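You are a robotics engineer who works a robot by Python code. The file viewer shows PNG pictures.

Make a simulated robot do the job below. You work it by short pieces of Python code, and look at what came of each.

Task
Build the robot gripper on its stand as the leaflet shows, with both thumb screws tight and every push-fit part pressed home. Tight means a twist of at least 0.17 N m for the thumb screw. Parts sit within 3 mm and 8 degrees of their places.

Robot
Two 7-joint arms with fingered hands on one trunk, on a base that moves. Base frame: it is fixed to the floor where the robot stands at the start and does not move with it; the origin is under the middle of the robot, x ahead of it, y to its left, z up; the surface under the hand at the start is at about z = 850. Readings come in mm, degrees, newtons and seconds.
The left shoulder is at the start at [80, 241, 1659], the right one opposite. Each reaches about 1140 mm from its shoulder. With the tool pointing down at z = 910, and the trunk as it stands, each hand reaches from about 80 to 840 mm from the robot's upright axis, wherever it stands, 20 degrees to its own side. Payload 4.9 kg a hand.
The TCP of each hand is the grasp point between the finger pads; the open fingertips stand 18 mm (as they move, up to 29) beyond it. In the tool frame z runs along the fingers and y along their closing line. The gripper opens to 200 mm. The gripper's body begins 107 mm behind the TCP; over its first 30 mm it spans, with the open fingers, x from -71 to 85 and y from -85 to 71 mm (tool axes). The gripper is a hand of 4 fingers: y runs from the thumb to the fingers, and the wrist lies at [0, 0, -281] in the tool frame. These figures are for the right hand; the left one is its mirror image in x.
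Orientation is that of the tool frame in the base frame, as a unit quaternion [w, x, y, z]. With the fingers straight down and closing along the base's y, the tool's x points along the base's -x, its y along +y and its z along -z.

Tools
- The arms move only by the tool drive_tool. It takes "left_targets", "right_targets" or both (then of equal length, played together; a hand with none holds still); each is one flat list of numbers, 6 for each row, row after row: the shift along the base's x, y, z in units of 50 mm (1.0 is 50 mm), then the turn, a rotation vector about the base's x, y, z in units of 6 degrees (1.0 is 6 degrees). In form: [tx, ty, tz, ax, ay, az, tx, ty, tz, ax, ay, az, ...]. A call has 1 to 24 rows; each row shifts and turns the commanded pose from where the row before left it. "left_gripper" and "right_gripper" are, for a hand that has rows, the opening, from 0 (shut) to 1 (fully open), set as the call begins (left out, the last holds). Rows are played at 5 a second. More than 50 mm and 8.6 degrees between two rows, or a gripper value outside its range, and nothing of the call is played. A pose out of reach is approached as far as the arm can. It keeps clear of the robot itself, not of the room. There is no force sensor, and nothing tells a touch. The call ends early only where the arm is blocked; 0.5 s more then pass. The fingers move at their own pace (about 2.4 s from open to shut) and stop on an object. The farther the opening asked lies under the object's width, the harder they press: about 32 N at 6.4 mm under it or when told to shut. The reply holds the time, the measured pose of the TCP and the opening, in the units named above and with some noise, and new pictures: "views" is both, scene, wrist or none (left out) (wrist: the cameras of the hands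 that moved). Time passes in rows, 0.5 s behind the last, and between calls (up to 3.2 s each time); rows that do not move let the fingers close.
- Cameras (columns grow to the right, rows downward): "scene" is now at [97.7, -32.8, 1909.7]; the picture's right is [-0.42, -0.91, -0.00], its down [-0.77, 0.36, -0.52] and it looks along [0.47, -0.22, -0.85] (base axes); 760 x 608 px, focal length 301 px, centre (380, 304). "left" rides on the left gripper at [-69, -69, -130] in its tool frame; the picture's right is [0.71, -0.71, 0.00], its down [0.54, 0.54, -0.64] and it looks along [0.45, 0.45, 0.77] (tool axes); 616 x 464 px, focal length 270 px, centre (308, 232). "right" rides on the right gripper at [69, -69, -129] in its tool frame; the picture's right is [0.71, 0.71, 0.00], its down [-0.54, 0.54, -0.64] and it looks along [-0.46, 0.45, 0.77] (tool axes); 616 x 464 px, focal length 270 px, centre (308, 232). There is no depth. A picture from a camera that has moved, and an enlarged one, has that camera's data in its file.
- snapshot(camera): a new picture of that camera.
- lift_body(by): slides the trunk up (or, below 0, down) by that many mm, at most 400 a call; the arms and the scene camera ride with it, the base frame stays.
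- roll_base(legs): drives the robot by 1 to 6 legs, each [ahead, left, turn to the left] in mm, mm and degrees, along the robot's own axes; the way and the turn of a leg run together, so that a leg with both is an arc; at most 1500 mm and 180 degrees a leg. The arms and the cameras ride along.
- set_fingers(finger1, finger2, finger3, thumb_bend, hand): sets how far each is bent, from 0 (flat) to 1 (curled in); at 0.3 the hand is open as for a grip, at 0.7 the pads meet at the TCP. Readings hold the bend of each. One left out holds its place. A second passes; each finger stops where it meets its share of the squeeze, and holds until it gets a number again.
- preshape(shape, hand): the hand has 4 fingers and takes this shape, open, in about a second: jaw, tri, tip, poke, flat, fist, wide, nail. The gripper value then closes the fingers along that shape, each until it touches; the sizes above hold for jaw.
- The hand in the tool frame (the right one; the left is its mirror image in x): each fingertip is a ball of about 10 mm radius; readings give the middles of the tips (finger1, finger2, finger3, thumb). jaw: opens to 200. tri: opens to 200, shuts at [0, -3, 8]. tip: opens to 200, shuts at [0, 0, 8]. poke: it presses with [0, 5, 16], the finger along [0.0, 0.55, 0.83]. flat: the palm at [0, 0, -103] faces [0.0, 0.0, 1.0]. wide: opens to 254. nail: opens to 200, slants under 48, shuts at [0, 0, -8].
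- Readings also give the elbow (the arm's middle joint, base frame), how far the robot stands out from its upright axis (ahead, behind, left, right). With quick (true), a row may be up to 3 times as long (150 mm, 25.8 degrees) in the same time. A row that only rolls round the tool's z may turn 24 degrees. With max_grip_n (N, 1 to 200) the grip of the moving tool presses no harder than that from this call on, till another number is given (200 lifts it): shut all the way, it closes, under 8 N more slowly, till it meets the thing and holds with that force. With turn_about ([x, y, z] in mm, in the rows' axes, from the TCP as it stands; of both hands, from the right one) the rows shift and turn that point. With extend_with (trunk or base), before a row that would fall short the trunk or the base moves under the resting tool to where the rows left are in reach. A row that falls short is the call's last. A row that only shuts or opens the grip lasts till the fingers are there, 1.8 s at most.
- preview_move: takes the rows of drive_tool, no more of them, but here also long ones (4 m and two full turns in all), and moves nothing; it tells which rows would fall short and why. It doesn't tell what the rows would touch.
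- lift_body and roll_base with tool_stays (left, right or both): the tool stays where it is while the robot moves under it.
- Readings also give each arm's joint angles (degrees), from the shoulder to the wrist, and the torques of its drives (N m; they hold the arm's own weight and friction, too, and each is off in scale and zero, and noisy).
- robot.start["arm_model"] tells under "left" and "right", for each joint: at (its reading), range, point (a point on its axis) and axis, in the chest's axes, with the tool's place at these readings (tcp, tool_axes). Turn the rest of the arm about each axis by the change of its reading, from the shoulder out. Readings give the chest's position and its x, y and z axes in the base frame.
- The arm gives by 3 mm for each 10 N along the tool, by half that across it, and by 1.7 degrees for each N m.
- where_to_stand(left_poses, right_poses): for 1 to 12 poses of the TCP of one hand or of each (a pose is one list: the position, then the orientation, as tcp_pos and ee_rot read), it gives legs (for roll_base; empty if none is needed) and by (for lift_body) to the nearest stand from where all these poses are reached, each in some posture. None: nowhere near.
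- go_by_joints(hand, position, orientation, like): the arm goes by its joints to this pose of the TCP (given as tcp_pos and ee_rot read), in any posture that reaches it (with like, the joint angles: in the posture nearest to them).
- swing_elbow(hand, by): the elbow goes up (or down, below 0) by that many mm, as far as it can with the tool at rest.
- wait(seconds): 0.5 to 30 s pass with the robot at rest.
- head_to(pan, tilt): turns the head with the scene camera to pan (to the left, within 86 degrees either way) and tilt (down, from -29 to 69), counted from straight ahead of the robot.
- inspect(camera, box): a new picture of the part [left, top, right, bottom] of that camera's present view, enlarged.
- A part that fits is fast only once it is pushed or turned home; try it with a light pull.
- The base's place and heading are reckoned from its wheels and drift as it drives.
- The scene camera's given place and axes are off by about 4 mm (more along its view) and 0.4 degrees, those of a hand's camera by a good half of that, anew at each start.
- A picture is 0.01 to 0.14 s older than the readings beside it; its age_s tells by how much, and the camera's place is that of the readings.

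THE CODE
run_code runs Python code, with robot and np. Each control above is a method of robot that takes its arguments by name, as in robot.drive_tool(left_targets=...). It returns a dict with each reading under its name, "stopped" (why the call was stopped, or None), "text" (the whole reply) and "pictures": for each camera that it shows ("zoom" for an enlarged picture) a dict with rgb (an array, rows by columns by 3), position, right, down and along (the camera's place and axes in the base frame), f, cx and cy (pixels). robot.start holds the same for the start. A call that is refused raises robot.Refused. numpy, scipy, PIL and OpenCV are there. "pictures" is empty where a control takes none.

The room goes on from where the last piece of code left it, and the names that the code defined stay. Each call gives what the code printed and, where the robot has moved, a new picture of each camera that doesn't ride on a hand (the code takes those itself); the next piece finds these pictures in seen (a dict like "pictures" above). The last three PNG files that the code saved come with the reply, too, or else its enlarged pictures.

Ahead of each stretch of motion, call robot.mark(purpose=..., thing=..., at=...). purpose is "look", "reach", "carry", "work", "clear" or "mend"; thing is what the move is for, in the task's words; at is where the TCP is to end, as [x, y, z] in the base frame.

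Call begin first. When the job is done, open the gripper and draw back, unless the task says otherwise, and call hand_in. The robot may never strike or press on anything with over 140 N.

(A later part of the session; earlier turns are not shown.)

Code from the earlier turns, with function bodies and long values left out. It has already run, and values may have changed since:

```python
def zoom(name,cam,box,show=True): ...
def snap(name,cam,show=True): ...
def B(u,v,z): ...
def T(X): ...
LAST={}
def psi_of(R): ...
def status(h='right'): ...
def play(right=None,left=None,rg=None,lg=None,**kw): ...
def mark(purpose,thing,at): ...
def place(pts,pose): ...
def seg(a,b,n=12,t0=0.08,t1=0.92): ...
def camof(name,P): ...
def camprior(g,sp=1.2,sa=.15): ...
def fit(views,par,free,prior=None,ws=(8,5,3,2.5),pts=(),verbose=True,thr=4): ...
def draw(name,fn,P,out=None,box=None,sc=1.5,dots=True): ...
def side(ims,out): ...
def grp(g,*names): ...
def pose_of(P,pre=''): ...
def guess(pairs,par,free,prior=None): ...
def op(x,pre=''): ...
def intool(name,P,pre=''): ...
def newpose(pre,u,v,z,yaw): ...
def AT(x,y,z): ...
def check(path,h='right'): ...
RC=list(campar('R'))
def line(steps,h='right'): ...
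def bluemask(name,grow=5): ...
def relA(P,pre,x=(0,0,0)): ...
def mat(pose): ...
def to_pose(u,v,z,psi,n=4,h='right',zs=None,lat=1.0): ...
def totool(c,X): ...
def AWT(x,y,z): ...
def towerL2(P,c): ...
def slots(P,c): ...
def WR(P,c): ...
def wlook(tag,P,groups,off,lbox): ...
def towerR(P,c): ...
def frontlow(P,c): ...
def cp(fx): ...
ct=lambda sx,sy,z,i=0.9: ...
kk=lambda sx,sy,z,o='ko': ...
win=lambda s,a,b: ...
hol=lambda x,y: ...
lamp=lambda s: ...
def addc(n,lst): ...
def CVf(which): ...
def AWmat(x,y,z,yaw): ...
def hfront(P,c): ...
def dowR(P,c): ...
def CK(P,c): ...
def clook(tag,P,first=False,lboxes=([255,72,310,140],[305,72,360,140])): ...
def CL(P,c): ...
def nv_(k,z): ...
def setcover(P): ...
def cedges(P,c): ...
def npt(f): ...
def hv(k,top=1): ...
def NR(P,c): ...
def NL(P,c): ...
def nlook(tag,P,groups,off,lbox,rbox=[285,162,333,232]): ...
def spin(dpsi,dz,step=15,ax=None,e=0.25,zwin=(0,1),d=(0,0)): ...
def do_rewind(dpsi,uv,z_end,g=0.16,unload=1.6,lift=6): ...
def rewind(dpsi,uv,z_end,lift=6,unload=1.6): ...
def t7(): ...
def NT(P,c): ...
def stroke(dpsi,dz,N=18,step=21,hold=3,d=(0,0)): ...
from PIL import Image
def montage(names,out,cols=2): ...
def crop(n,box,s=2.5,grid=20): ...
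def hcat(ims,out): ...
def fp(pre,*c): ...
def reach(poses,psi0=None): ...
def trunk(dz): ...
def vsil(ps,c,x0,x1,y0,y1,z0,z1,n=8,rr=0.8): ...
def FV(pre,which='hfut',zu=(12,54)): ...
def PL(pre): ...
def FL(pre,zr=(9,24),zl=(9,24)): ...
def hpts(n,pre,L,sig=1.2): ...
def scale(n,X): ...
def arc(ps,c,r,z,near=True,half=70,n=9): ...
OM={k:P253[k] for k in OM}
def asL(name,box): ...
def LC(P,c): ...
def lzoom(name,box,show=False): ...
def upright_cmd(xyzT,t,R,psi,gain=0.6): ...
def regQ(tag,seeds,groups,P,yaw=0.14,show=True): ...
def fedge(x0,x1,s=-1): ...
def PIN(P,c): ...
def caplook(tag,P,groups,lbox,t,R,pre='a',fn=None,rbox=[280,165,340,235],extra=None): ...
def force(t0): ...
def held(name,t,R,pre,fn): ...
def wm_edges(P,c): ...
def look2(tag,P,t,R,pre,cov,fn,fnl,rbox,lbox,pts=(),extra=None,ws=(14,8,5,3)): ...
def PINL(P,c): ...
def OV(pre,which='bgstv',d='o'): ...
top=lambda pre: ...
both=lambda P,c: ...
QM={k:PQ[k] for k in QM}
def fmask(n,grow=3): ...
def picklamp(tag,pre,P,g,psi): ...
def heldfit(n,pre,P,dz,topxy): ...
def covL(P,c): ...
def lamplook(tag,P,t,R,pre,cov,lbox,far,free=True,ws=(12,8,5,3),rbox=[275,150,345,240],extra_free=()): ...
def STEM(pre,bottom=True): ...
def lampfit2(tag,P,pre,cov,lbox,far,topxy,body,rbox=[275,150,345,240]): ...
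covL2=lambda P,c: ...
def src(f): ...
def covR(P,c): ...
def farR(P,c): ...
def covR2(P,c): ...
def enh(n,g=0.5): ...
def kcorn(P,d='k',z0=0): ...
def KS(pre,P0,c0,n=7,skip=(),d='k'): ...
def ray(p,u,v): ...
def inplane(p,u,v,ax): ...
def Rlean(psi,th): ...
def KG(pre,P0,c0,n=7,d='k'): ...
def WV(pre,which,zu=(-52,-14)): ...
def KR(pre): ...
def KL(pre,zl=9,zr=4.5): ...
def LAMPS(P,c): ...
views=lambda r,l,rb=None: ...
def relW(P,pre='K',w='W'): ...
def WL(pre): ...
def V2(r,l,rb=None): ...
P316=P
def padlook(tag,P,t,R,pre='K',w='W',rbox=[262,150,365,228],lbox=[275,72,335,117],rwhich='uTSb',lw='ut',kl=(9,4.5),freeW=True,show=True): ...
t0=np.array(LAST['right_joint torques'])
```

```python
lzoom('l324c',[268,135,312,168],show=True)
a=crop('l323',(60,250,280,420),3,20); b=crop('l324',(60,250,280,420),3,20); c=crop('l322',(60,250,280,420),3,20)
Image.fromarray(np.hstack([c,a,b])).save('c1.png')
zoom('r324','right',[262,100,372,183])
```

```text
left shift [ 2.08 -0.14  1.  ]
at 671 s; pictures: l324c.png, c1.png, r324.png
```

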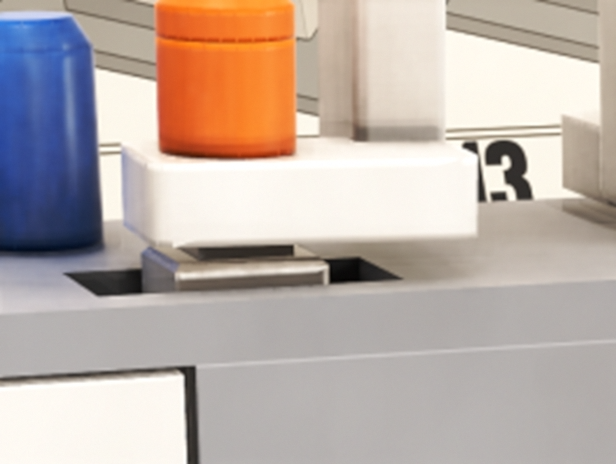

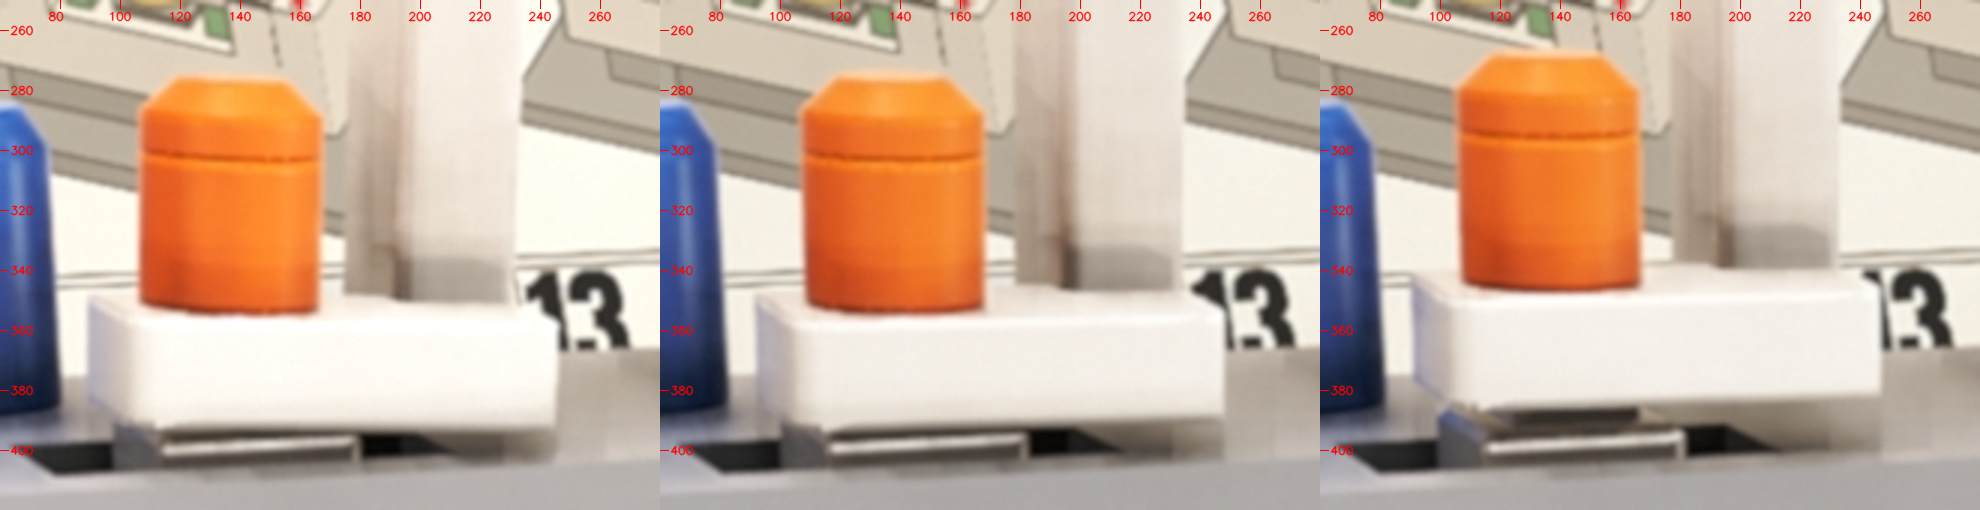

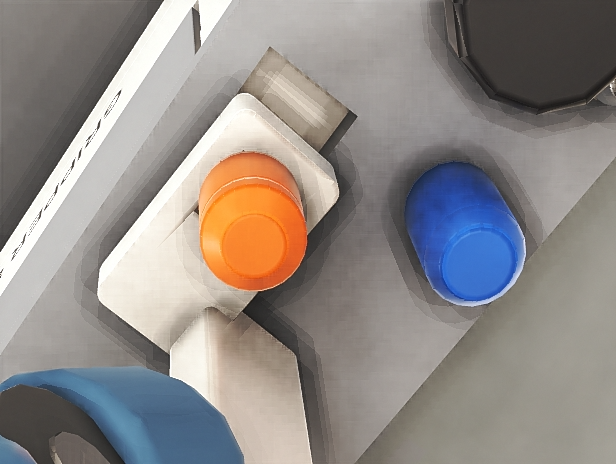

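```python
mark('mend','finger',(-332.9,621.1,1042))
r=play(right=line([(0,0,-1.5),(0,0,-1.6),(0.1,0,-1.2)])); status(); print(force(t0))
lzoom('l325c',[268,135,312,168],show=True); lzoom('l325b',[285,92,325,122],show=True)
```

```text
right t=671.8 T [-332.9  621.7 1041.2] psi 81.82 tilt [-4.23  0.78] | cmd [-332.8  621.1 1042.3] psi 82.15 err [-0.2  0.6 -1.1] gap 18.7 stop None
   tips [[116.6, 0.6, 6.6], [-0.5, 16.8, 6.4], [-115.4, -0.2, 5.9], [-0.6, -16.5, 7.2]] q [-51.7, 35.0, 49.9, 76.2, -23.0, -96.5, 38.4] tau [-1.04, 24.16, -5.43, 9.26, 0.26, -0.21, -0.02]
(np.float64(3.2500000000000018), np.float64(1.9100000000000001))
    left shift [1.53 0.18 1.  ]
    left shift [1.52 0.17 1.  ]
at 672 s; pictures: scene, l325c.png, l325b.png
```

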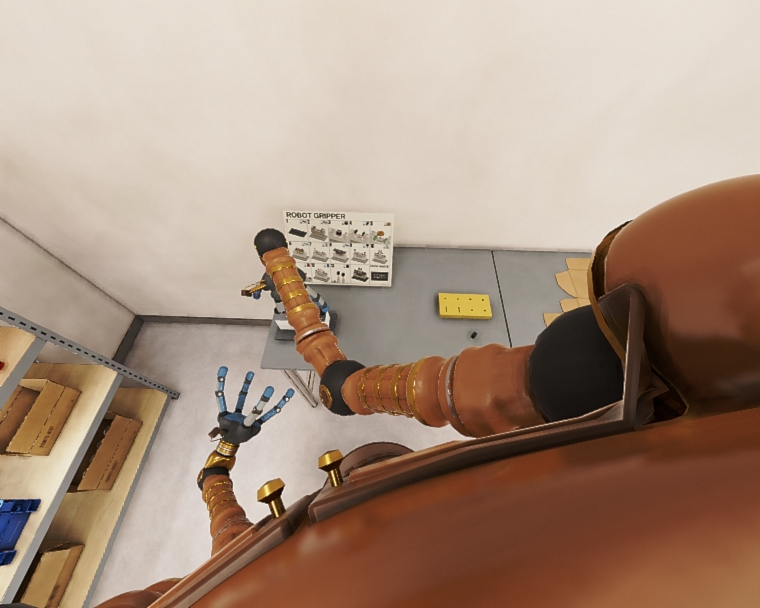

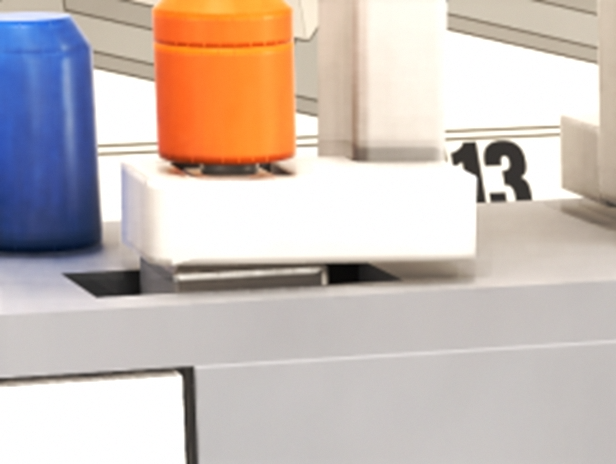

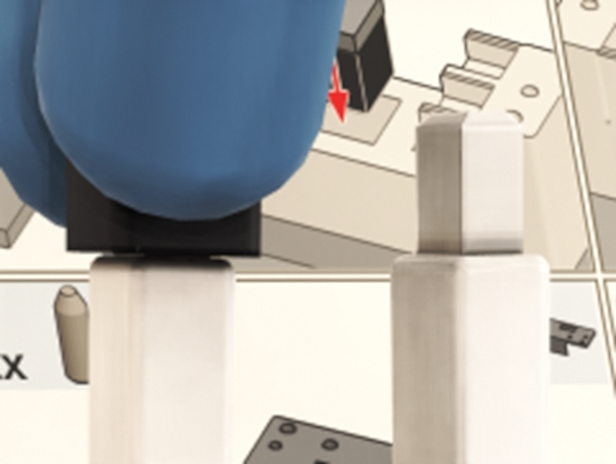

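```python
mark('work','pad',(-332.3,619.8,1035))
r=play(right=line([(0.1,-0.3,-2.0),(0.15,-0.4,-2.0),(0.15,-0.4,-2.0),(0.1,-0.2,-1.3)]),rg=0.0,max_grip_n=24); status(); print(force(t0))
lzoom('l326c',[268,135,312,168],show=True); lzoom('l326b',[285,92,325,122],show=True)
```

```text
right t=672.8 T [-332.4  621.3 1036.3] psi 81.91 tilt [-4.17  0.86] | cmd [-332.3  619.8 1035. ] psi 82.15 err [-0.1  1.5  1.3] gap 19.2 stop None
   tips [[116.6, 0.6, 6.6], [-0.5, 16.8, 6.4], [-115.4, -0.2, 5.9], [-0.2, -14.8, 6.0]] q [-51.7, 34.8, 49.9, 75.9, -22.9, -96.0, 38.5] tau [-2.42, 21.0, -4.58, 5.26, 0.71, -0.48, 0.02]
(np.float64(13.250000000000002), np.float64(5.07))
    left shift [-0.4   0.54  1.  ]
    left shift [-0.4   0.54  1.  ]
at 673 s; pictures: scene, l326c.png, l326b.png
```

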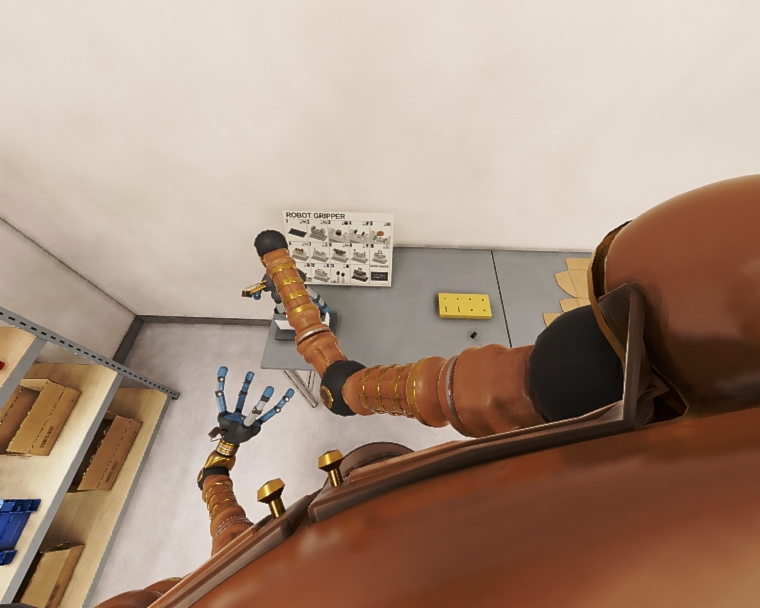

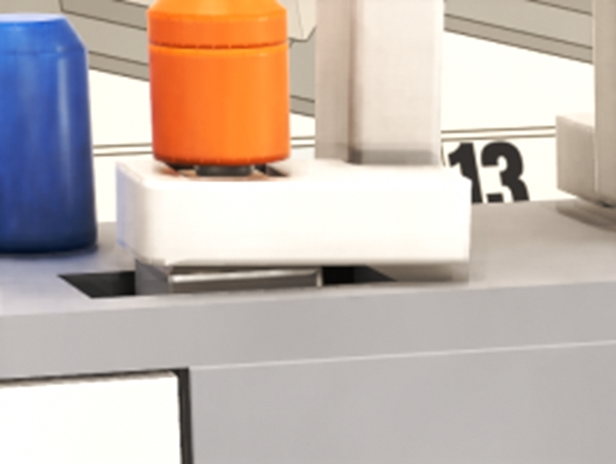

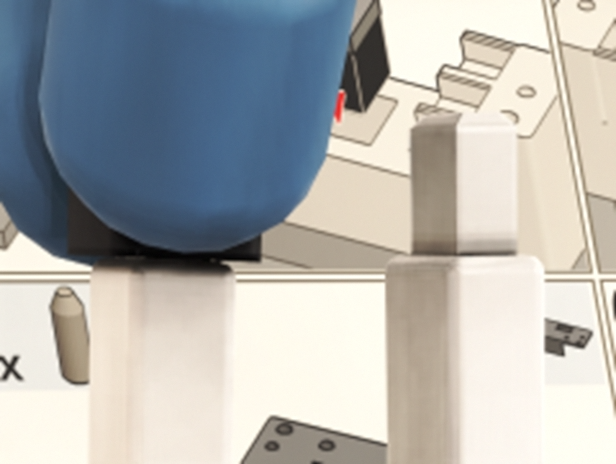

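```python
mark('clear','pad',(-358,614,1042))
r=play(right=line([(-0.2,0.4,2.5),(-0.2,0.5,2.5),(-0.1,0.3,1.8)])); status(); print(force(t0))
r=play(right=line([(0,0,0.2),(0,0,0.2),(-3,0,0.5),(-9,0,0.5),(-10,-1,0),(-5,-2,-1)]),rg=0.18); status()
lzoom('l327',[255,80,375,170],show=True)
```

```text
right t=673.8 T [-332.8  622.5 1038.7] psi 82.08 tilt [-4.21  0.61] | cmd [-332.8  621.  1041.8] psi 82.15 err [-0.   1.5 -3.1] gap 19.6 stop None
   tips [[116.6, 0.6, 6.6], [2.2, 17.1, 6.9], [-115.4, -0.2, 5.9], [0.4, -16.6, 6.2]] q [-51.6, 34.9, 49.8, 76.1, -22.9, -96.4, 38.4] tau [-0.45, 25.99, -6.27, 10.3, -0.05, -0.1, 0.02]
(np.float64(0.6499999999999995), np.float64(0.08000000000000185))
right t=676.2 T [-360.7  619.2 1040.3] psi 81.92 tilt [-4.14  0.71] | cmd [-359.8  618.  1042.2] psi 82.15 err [-1.   1.2 -1.9] gap 37.7 stop None
   tips [[146.2, 0.6, -12.9], [0.4, 27.6, 8.6], [-143.9, 0.1, -12.6], [0.4, -28.5, 8.4]] q [-51.1, 37.2, 48.7, 72.0, -24.0, -94.8, 40.5] tau [0.5, 27.55, -6.27, 10.63, 0.09, -0.01, -0.04]
    left shift [2.38 0.18 1.  ]
at 676 s; pictures: scene, l327.png
```

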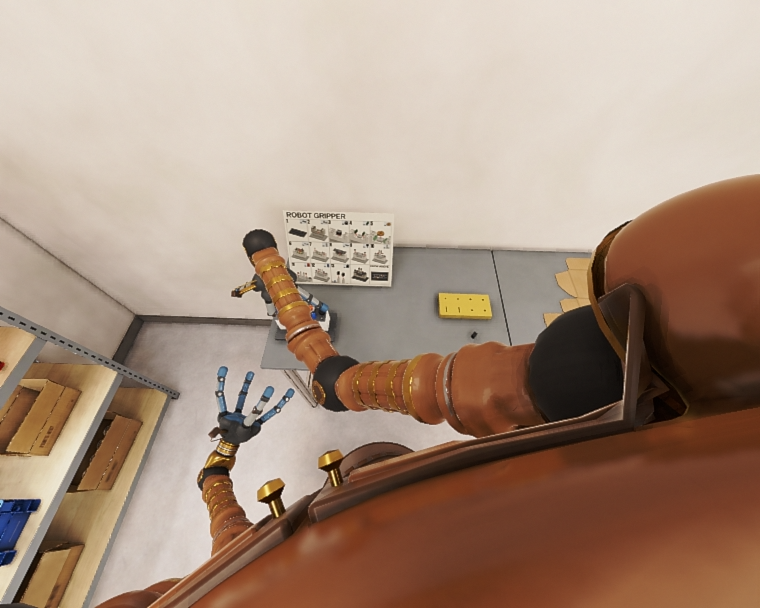

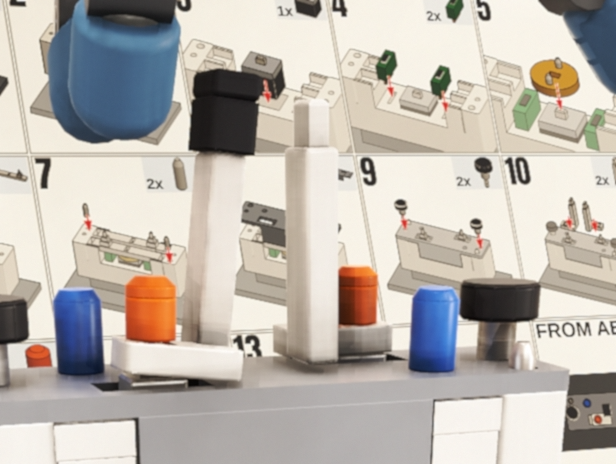

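```python
mark('mend','cap',(-351.3,608.6,1000))
path=to_pose(-352.3,607.8,1011,118,n=7,lat=1.0); check(path); print([tuple(T(p).round(0))+(round(psi_of(R)),) for p,R in path])
r=play(right=path,rg=0.0,max_grip_n=20); status(); t0=np.array(LAST['right_joint torques'])
zoom('r328','right',[262,140,365,228]); lzoom('l328',[262,100,342,160],show=True)
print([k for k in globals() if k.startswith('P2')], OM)
```

```text
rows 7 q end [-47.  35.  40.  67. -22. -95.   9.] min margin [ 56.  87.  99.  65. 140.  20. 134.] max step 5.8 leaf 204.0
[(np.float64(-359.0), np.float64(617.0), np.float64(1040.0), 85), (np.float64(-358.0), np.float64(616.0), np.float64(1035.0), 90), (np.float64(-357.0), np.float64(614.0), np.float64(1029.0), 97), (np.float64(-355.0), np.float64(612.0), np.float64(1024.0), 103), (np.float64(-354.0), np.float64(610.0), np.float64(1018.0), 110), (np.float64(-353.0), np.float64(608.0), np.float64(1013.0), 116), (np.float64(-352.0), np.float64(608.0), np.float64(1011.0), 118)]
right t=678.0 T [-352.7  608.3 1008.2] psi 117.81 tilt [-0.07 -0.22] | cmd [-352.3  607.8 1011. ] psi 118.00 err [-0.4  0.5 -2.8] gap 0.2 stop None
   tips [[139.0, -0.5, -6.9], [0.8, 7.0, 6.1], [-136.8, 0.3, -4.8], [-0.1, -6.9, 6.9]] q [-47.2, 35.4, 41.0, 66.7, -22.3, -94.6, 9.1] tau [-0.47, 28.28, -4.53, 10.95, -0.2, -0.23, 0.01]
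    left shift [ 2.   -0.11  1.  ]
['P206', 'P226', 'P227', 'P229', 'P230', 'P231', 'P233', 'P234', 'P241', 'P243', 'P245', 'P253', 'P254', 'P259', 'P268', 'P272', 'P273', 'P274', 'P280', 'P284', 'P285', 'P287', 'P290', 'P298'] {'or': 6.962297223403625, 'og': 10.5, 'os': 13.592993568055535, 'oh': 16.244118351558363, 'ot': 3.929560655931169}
at 678 s; pictures: scene, r328.png, l328.png
```

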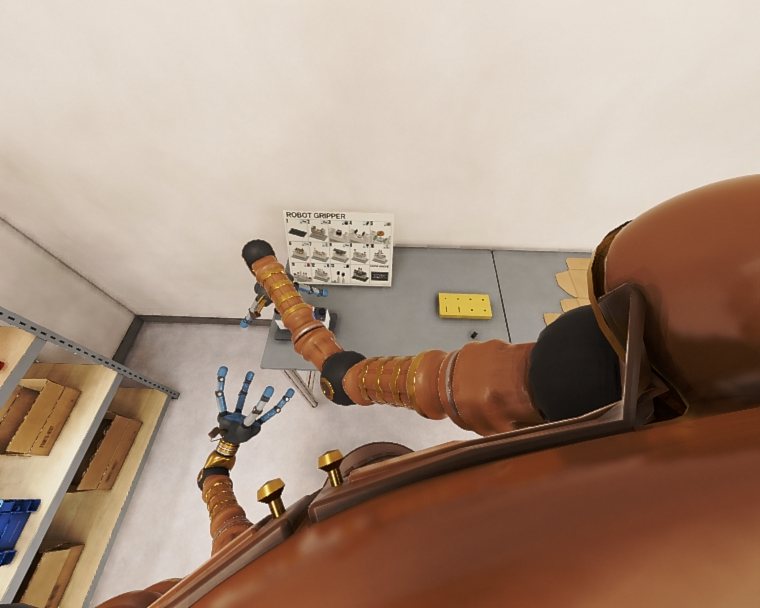

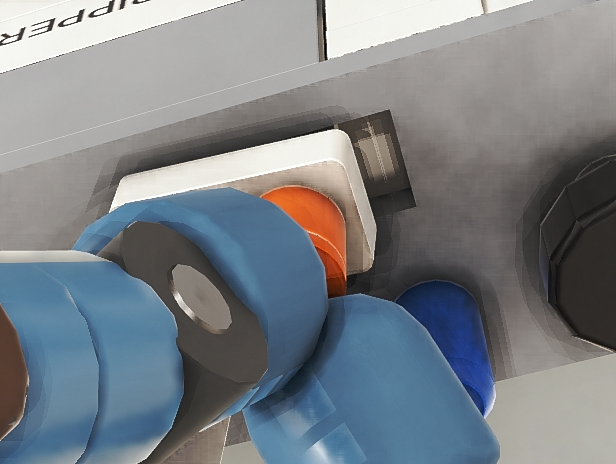

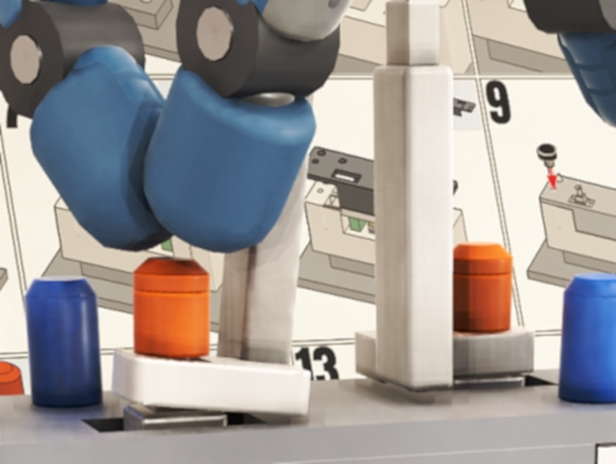

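```python
grp('R','r328'); bluemask('r328',3); bluemask('l328',3)
P=dict(P316); P.update(OM); t=AT(-33.9,-14.2,86.3); P.update(newpose('O',t[0],t[1],t[2],0))
P=guess([('l328',172,258,op((0,0,16.24),'O'))],P,['Ou','Oz'])
P=fit([('l328',OV('O','btv','o'))],P,['Ou','Oz','Ory'],ws=(6,4,3))
P['R_z']=0.5
P=guess([('r328',302,228,op((0,0,0),'O'))],P,['R_x','R_y'])
def covO(P,c):
    ps=pose_of(P,'c'); t=P['ct']
    return [place(seg((-51.92,-21.24,t),(-51.92,-9,t),8),ps),place(seg((-51.92,-21.24,t),(-46,-21.24,t),4),ps),place(seg((-62,-P['cw'],t-.15),(-10,-P['cw'],t-.15),12),ps)]
pr=camprior('R',3,.1); pr['R_c']=(0.05,.12); pr['R_z']=(0.5,.6)
P=fit([('r328',OV('O','bv','o'))],P,list(RC),prior=pr,ws=(8,5,3))
side([draw('r328',lambda P,c:covO(P,c)+OV('O','bgStv','o')(P,c),P,sc=1),draw('l328',OV('O','btv','o'),P,sc=1)],'t1')
t,R=intool('r328',P,'O'); print('cap top in tool',(t+R@[0,0,16.24]).round(2), relA(P,'O')); P328=P
```

```text
guess {'Ou': -352.65, 'Oz': 965.94} rms 0.00
Ou=-353.32(0.13), Oz=965.76(0.05), Ory=1.51(0.76)
    ['l328 31/33 med 0.89']
guess {'R_x': -0.34, 'R_y': -3.1} rms 0.00
R_x=-0.11(0.45), R_y=-2.07(0.42), R_z=0.52(0.59), R_a=-0.01(0.10), R_b=-0.00(0.10), R_c=0.05(0.12)
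    ['r328 12/19 med 0.21']
cap top in tool [-0.98  2.4  27.55] [-36.23 -14.21  86.86]
at 678 s; pictures: t1.png
```

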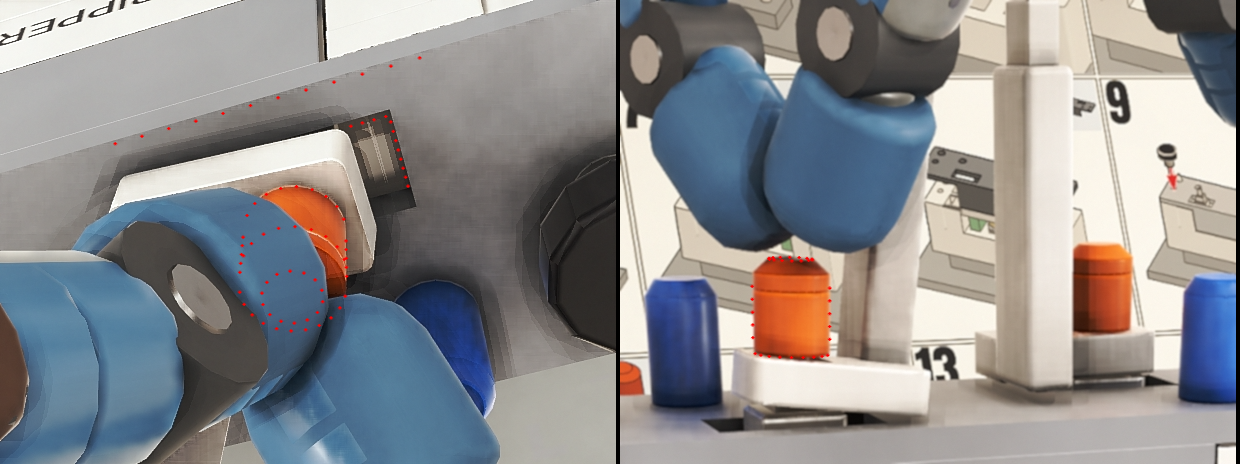

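```python
r=play(right=line([(-0.2,0.5,-2.5),(-0.1,0.3,-3),(0,0,-2.5),(0.2,-0.1,-1.5)])); status(); print(force(t0))
zoom('r329','right',[262,140,365,228]); lzoom('l329',[262,100,342,160],show=True)
```

```text
right t=679.3 T [-353.7  610.2 1000.9] psi 117.81 tilt [-0.14 -0.07] | cmd [-352.4  608.5 1001.5] psi 118.00 err [-1.3  1.7 -0.6] gap 0.2 stop None
   tips [[130.5, 0.1, -2.2], [1.0, 7.5, 8.1], [-129.7, -0.7, 0.1], [-0.4, -7.3, 8.5]] q [-46.6, 35.7, 40.9, 65.2, -22.3, -93.3, 9.4] tau [0.31, 24.81, -3.82, 8.08, -0.01, -0.27, -0.05]
(np.float64(7.174999999999998), np.float64(3.4700000000000024))
    left shift [ 1.47 -0.08  1.  ]
at 679 s; pictures: scene, r329.png, l329.png
```

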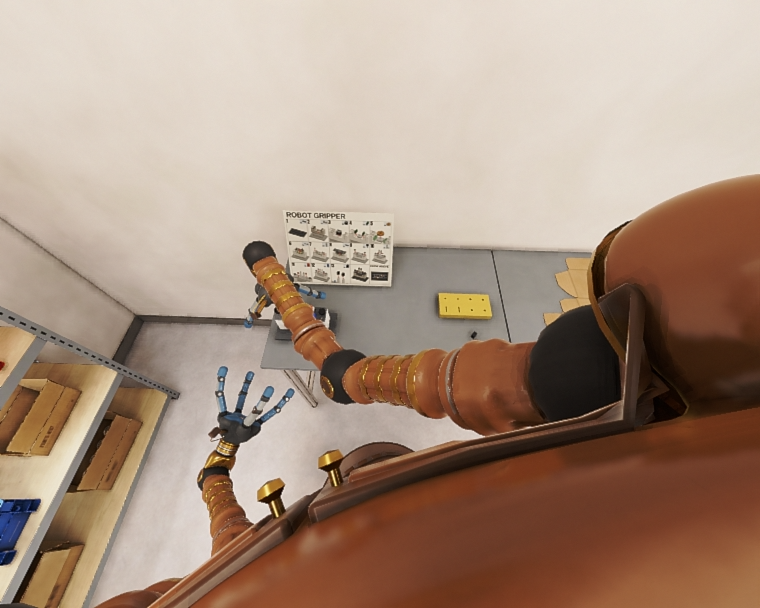

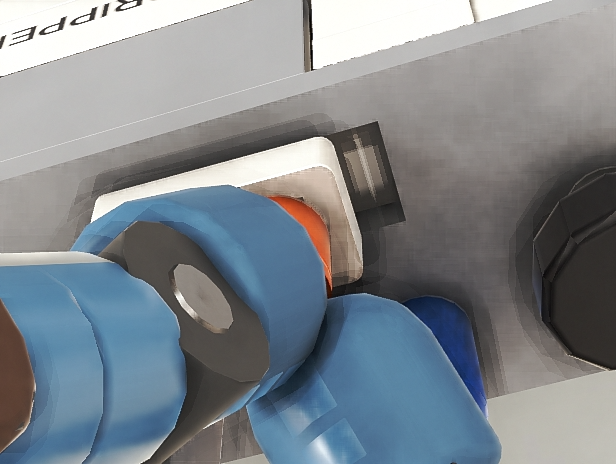

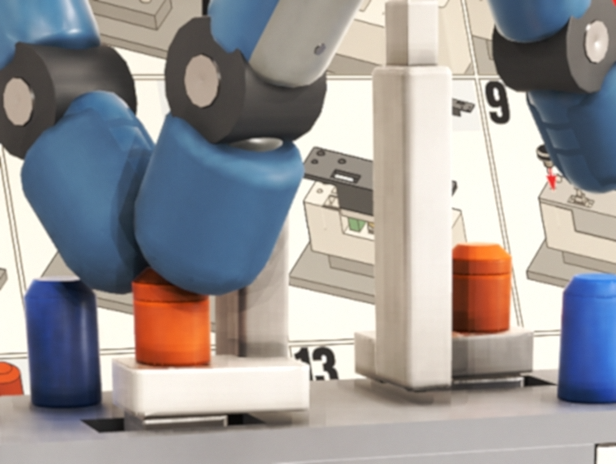

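```python
r=play(right=line([(0.6,-0.4,-2.0),(0.7,-0.5,-2.2),(0.7,-0.4,-2.2),(0.4,-0.2,-1.6)])); status(); print(force(t0))
zoom('r330','right',[262,140,365,228]); lzoom('l330',[262,100,342,160],show=True)
```

```text
right t=680.6 T [-354.1  610.2 1001.1] psi 117.65 tilt [-0.26  0.32] | cmd [-350.   607.   993.5] psi 118.00 err [-4.1  3.2  7.6] gap 0.2 stop None
   tips [[123.7, 0.4, 2.5], [1.0, 7.5, 8.1], [-130.8, -0.5, -1.3], [-0.1, -5.8, 7.3]] q [-46.7, 35.3, 40.9, 65.5, -22.1, -92.9, 9.4] tau [-0.24, 14.85, -1.2, 1.68, -0.14, -1.11, -0.04]
(np.float64(23.174999999999997), np.float64(13.430000000000001))
    left shift [0.59 0.41 0.99]
at 681 s; pictures: scene, r330.png, l330.png
```

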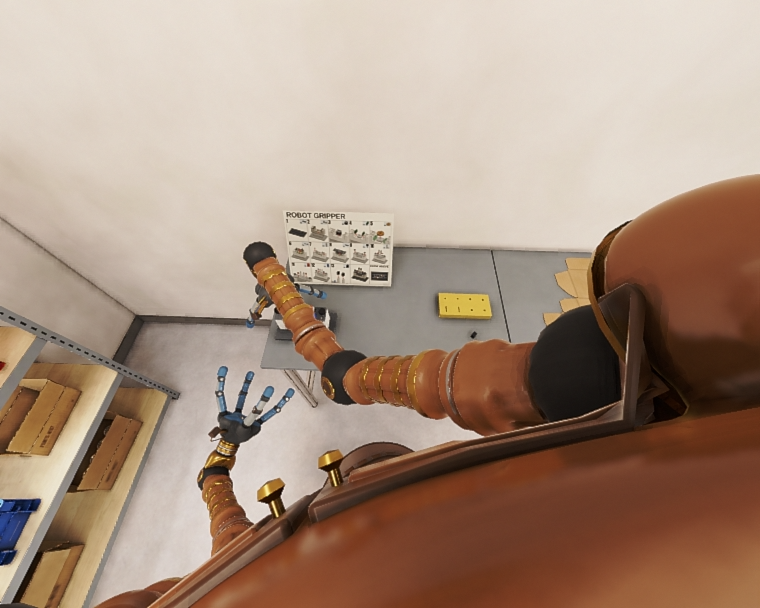

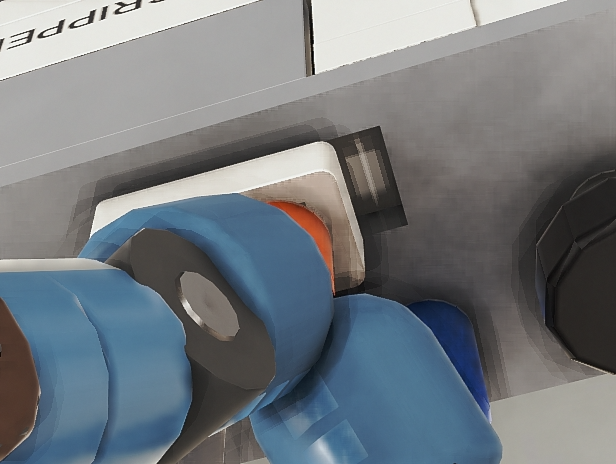

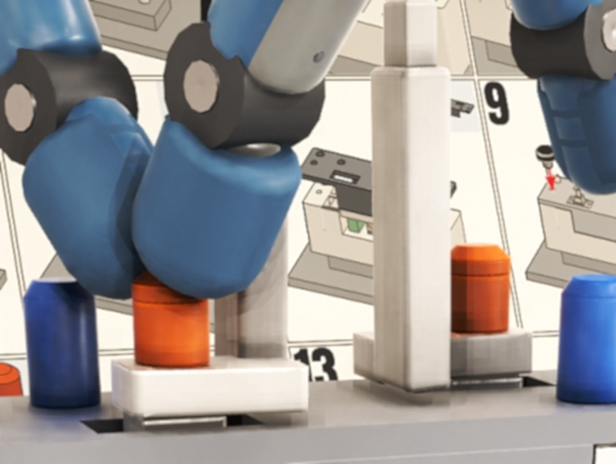

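```python
r=play(right=line([(-0.9,0.6,3),(-0.9,0.6,3.5),(-0.7,0.4,4),(-0.2,0.1,4.5)]))
r=play(right=line([(0,0,0.5,4),(0,0,0.3,8),(0,0,0,8.3),(0,0,0,8.3),(0,0,0,6.4),(0,0,0,2)]),rg=0.098); status(); t0=np.array(LAST['right_joint torques'])
zoom('r331','right',[255,140,358,228]); lzoom('l331',[255,95,345,163],show=True); snap('r331f','right')
```

```text
right t=683.4 T [-353.7  609.4 1005.9] psi 154.69 tilt [ 0.23 -0.11] | cmd [-352.7  608.7 1009.3] psi 155.00 err [-1.   0.7 -3.4] gap 18.9 stop None
   tips [[146.1, -0.3, -12.7], [-0.7, 20.3, 8.6], [-146.0, 0.3, -12.3], [0.3, -19.3, 7.9]] q [-43.3, 34.1, 33.8, 66.0, -18.3, -95.1, -25.2] tau [-0.23, 27.78, -3.57, 11.35, -0.09, -0.31, 0.03]
    left shift [3.07 0.11 1.  ]
at 683 s; pictures: scene, r331.png, l331.png, r331f.png
```

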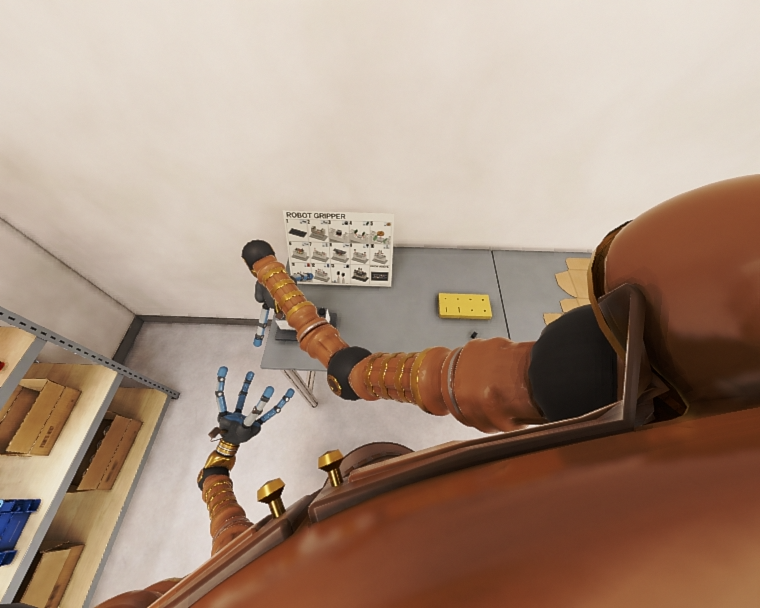

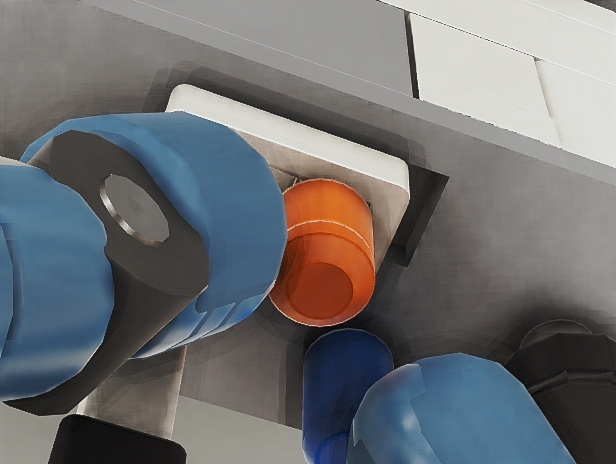

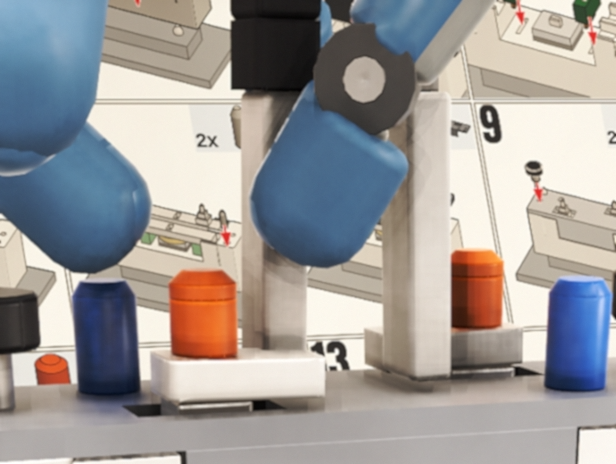

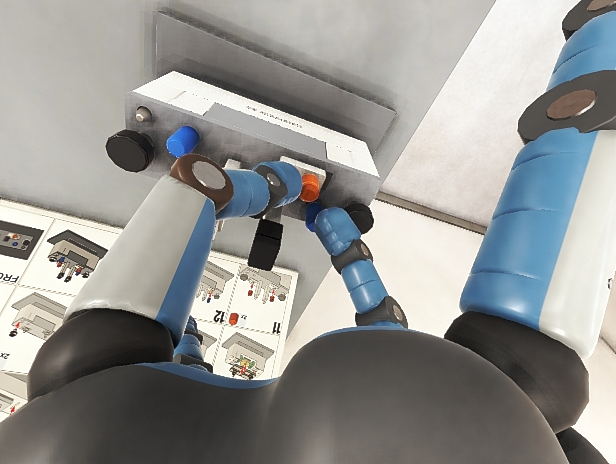

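```python
grp('R','r331','r331f'); fmask('r331'); fmask('l331')
P=dict(P328); P.update(QM); P['Oz']=878.9+85.3; P['Ory']=0
P=fit([('l331',OV('O','btv','o'))],P,['Ou','Oz'],ws=(8,4,3),verbose=False)
P=guess([('r331',322,289,op((0,0,16.24),'O'))],P,['R_x','R_y'])
def covO2(P,c):
    ps=pose_of(P,'c'); t=P['ct']
    return [place(seg((-51.92,-21.24,t),(-51.92,-7,t),8),ps),place(seg((-51.92,-21.24,t),(-47,-21.24,t),4),ps),place(seg((-80,-P['cw'],t-.15),(-10,-P['cw'],t-.15),14),ps)]
t=AT(-50,13.54,74.5); P.update(newpose('E',t[0],t[1],t[2],0))
V=[('r331',lambda P,c:covO2(P,c)+OV('O','bgStv','o')(P,c)+OV('E','b','q')(P,c)+WV('W','u',(-30,-16))(P,c)),('l331',lambda P,c:OV('O','btv','o')(P,c)+OV('E','bv','q')(P,c))]
pr=camprior('R',3,.1); pr['R_c']=(0.05,.12); pr.update({'Wu':(P['Wu'],1),'Wv':(P['Wv'],.4),'Eu':(P['Eu'],.4),'Ev':(P['Ev'],.3)})
P=fit(V,P,list(RC)+['Ou','Ov','Oz','Wu','Wv','Eu','Ev'],prior=pr,ws=(10,6,4,3))
side([draw(n,f,P,sc=1) for n,f in V],'t1'); P331=P
c=camof('r331',P); print('cap',relA(P,'O'),'tip',relA(P,'W'),'lamp',relA(P,'E'))
print('cap in tool',totool(c,op((0,0,11.7),'O')(P)).round(2),'lamp',totool(c,op((0,0,19.3),'E')(P)).round(2))
def clear_cap(P,dx,dy,psi,r):
    o=op((0,0,11.7),'O')(P); out=[]
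    for s in(1,-1):
        b=o+B(dx+s*r*np.cos(np.radians(psi)),dy+s*r*np.sin(np.radians(psi)),0)
        l=T(b-op((0,0,19.3),'E')(P)); dl=np.hypot(np.hypot(l[0],l[1])-7,l[2])
        sc=T(b)-AT(-79,0,97); ds=np.hypot(sc[0],sc[1])-13.5
        w=np.linalg.inv(mat(pose_of(P,'W')))@np.r_[b,1]; dw=np.hypot(max(abs(w[0])-5,0),max(abs(w[1])-8.9,0))
        out.append(np.round([dl,ds,dw],1))
    return out
for psi in(151,153,155,157): print(psi,clear_cap(P,0,0,psi,20.5),clear_cap(P,0,0,psi,18))
```

```text
guess {'R_x': 1.41, 'R_y': -1.55} rms 0.00
R_x=3.01(0.40), R_y=-1.74(0.35), R_z=-2.16(0.57), R_a=0.06(0.09), R_b=-0.05(0.09), R_c=-0.10(0.09), Ou=-352.73(0.06), Ov=612.21(0.10), Oz=964.20(0.07), Wu=-331.96(0.16), Wv=624.90(0.40), Eu=-367.00(0.08), Ev=639.28(0.13)
    ['r331 83/108 med 0.27', 'l331 52/52 med 1.18']
cap [-35.64 -13.62  85.3 ] tip [-14.96  -0.79 146.61] lamp [-50.08  13.36  74.5 ]
cap in tool [-0.08 -0.09 29.51] lamp [-18.44  24.38  32.63]
151 [array([11. , 12.1, 32.9]), array([42.2, 52.2, 13.9])] [array([11.8, 14.5, 30.7]), array([39.8, 49.7, 12.8])]
153 [array([11.7, 11.9, 33.2]), array([41.9, 52.3, 13.3])] [array([12.4, 14.3, 31. ]), array([39.6, 49.8, 12.2])]
155 [array([12.3, 11.7, 33.5]), array([41.7, 52.3, 12.6])] [array([13. , 14.2, 31.2]), array([39.4, 49.8, 11.6])]
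157 [array([13. , 11.6, 33.8]), array([41.4, 52.4, 12. ])] [array([13.5, 14.1, 31.5]), array([39.1, 49.9, 11.1])]
at 683 s; pictures: t1.png
```

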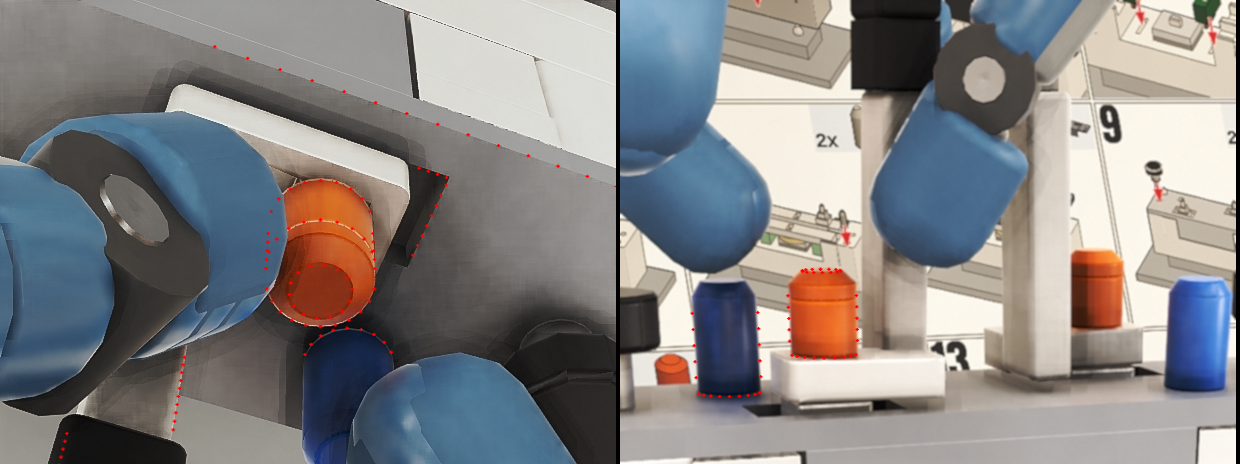

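```python
mark('work','cap',(-352.7,608.7,995))
r=play(right=line([(0,0,-3,-0.8),(0,0,-5,-0.5),(0,0,-4.5),(0,0,-2.5),(0,0,-1.0)])); status(); print(force(t0))
lzoom('l332a',[262,118,322,163],show=True)
if abs(force(t0)[0])<2.5:
    r=play(right=line([(0,0,0.05),(0,0,0.05),(0,0,-0.05),(0,0,-0.05)]),rg=0.0,max_grip_n=12); status(); print(force(t0))
    lzoom('l332b',[262,118,322,163],show=True); zoom('r332','right',[262,150,365,228])
```

```text
right t=684.6 T [-353.2  609.6  991.2] psi 153.77 tilt [ 0.35 -0.23] | cmd [-352.7  608.7  993.3] psi 153.70 err [-0.5  0.9 -2.1] gap 18.9 stop None
   tips [[146.1, -0.3, -12.7], [-0.7, 20.3, 8.6], [-146.0, 0.3, -12.3], [0.3, -19.3, 7.9]] q [-43.0, 34.0, 33.9, 63.9, -18.3, -93.1, -23.8] tau [-0.61, 27.78, -3.49, 11.32, -0.08, -0.13, -0.04]
(np.float64(0.0749999999999984), np.float64(-0.0))
    left shift [ 2.42 -0.24  1.  ]
right t=686.4 T [-353.2  609.6  990.7] psi 153.77 tilt [ 0.35 -0.23] | cmd [-352.7  608.7  993.3] psi 153.70 err [-0.5  0.9 -2.6] gap 9.1 stop None
   tips [[122.4, -0.1, 4.6], [0.7, 14.0, 8.1], [-119.9, 0.0, 4.4], [-0.9, -14.1, 8.0]] q [-43.0, 34.0, 34.0, 63.9, -18.3, -93.0, -23.8] tau [-0.01, 28.5, -3.91, 11.45, -0.21, -0.39, -0.05]
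(np.float64(-0.2499999999999991), np.float64(-0.7199999999999989))
    left shift [ 2.46 -0.32  1.  ]
at 686 s; pictures: scene, l332a.png, l332b.png, r332.png
```

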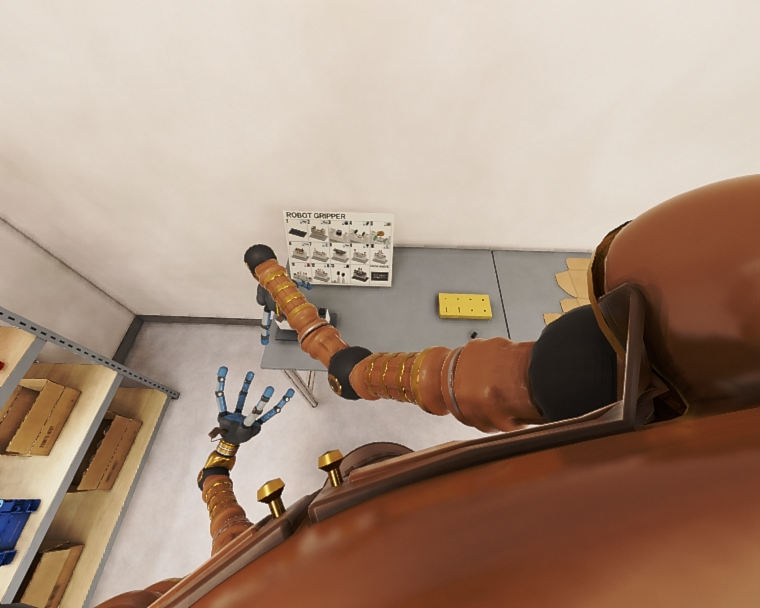

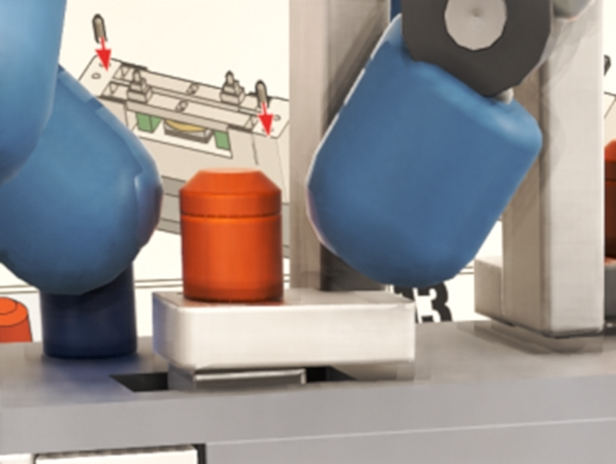

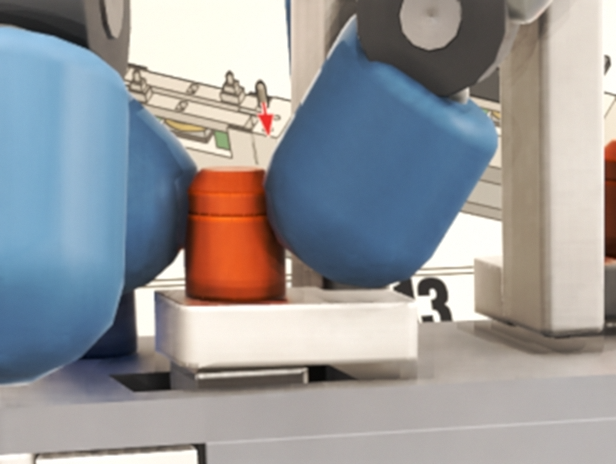

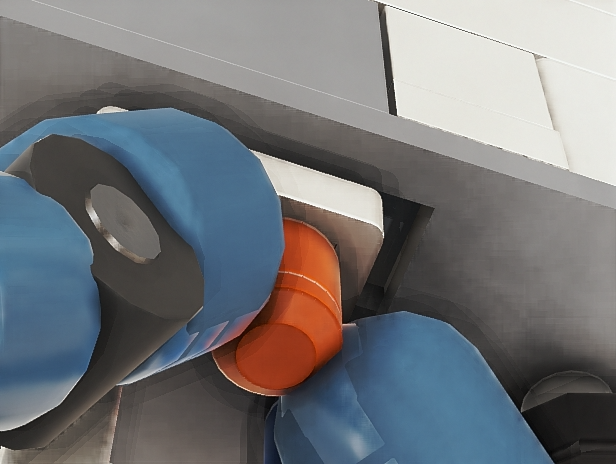

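```python
t1=np.array(LAST['right_joint torques'])
r=play(right=line([(0,0,1.0),(0,0,1.0)])); status(); print(force(t0))
lzoom('l333b',[262,118,322,163],show=True); zoom('r333','right',[262,150,365,228])
```

```text
right t=687.3 T [-353.6  609.3  991.1] psi 153.77 tilt [ 0.35 -0.23] | cmd [-352.7  608.7  995.3] psi 153.70 err [-0.9  0.6 -4.2] gap 8.7 stop None
   tips [[115.1, -0.7, 5.8], [0.7, 14.0, 8.1], [-116.3, -0.1, 5.7], [-0.9, -14.1, 8.0]] q [-43.1, 34.0, 33.9, 63.9, -18.3, -93.0, -23.7] tau [-0.55, 29.48, -4.13, 11.77, 0.01, -0.2, -0.06]
(np.float64(-1.0499999999999998), np.float64(-1.6999999999999993))
    left shift [ 2.2  -0.05  1.  ]
at 687 s; pictures: scene, l333b.png, r333.png
```

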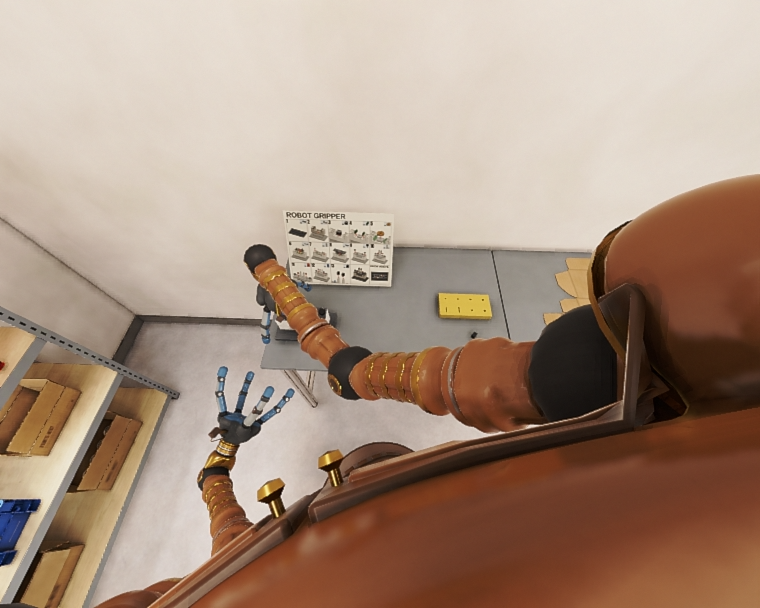

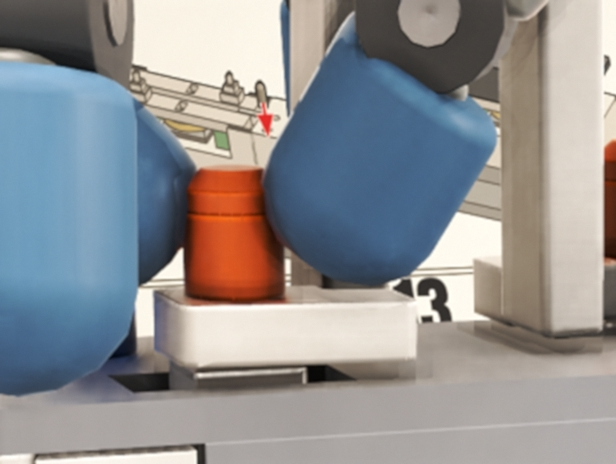

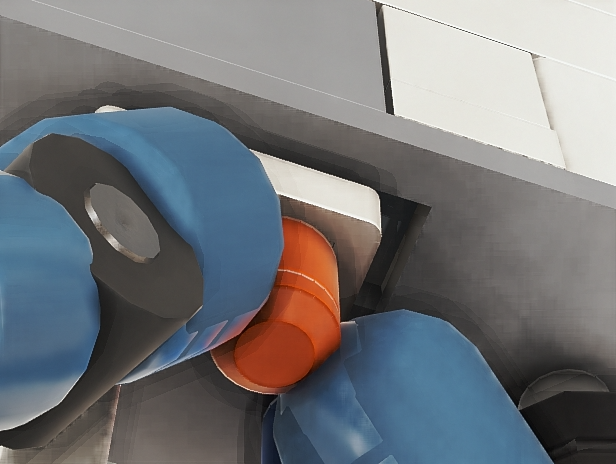

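```python
r=play(right=line([(0,0,0.7),(0,0,0.6)])); status(); print(force(t0))
lzoom('l334b',[262,118,322,163],show=True); zoom('r334','right',[262,150,365,228])
```

```text
right t=687.8 T [-352.8  608.9  991.9] psi 153.77 tilt [ 0.35 -0.23] | cmd [-352.7  608.7  996.6] psi 153.70 err [-0.1  0.2 -4.7] gap 8.5 stop None
   tips [[115.1, -0.7, 5.8], [0.9, 14.4, 8.6], [-116.3, -0.1, 5.7], [-0.9, -14.1, 8.0]] q [-43.1, 34.0, 33.9, 64.0, -18.3, -93.2, -23.8] tau [-0.02, 30.24, -4.34, 12.42, -0.18, -0.5, -0.07]
(np.float64(-2.6750000000000007), np.float64(-2.4599999999999973))
    left shift [ 3.7  -0.46  1.  ]
at 688 s; pictures: scene, l334b.png, r334.png
```

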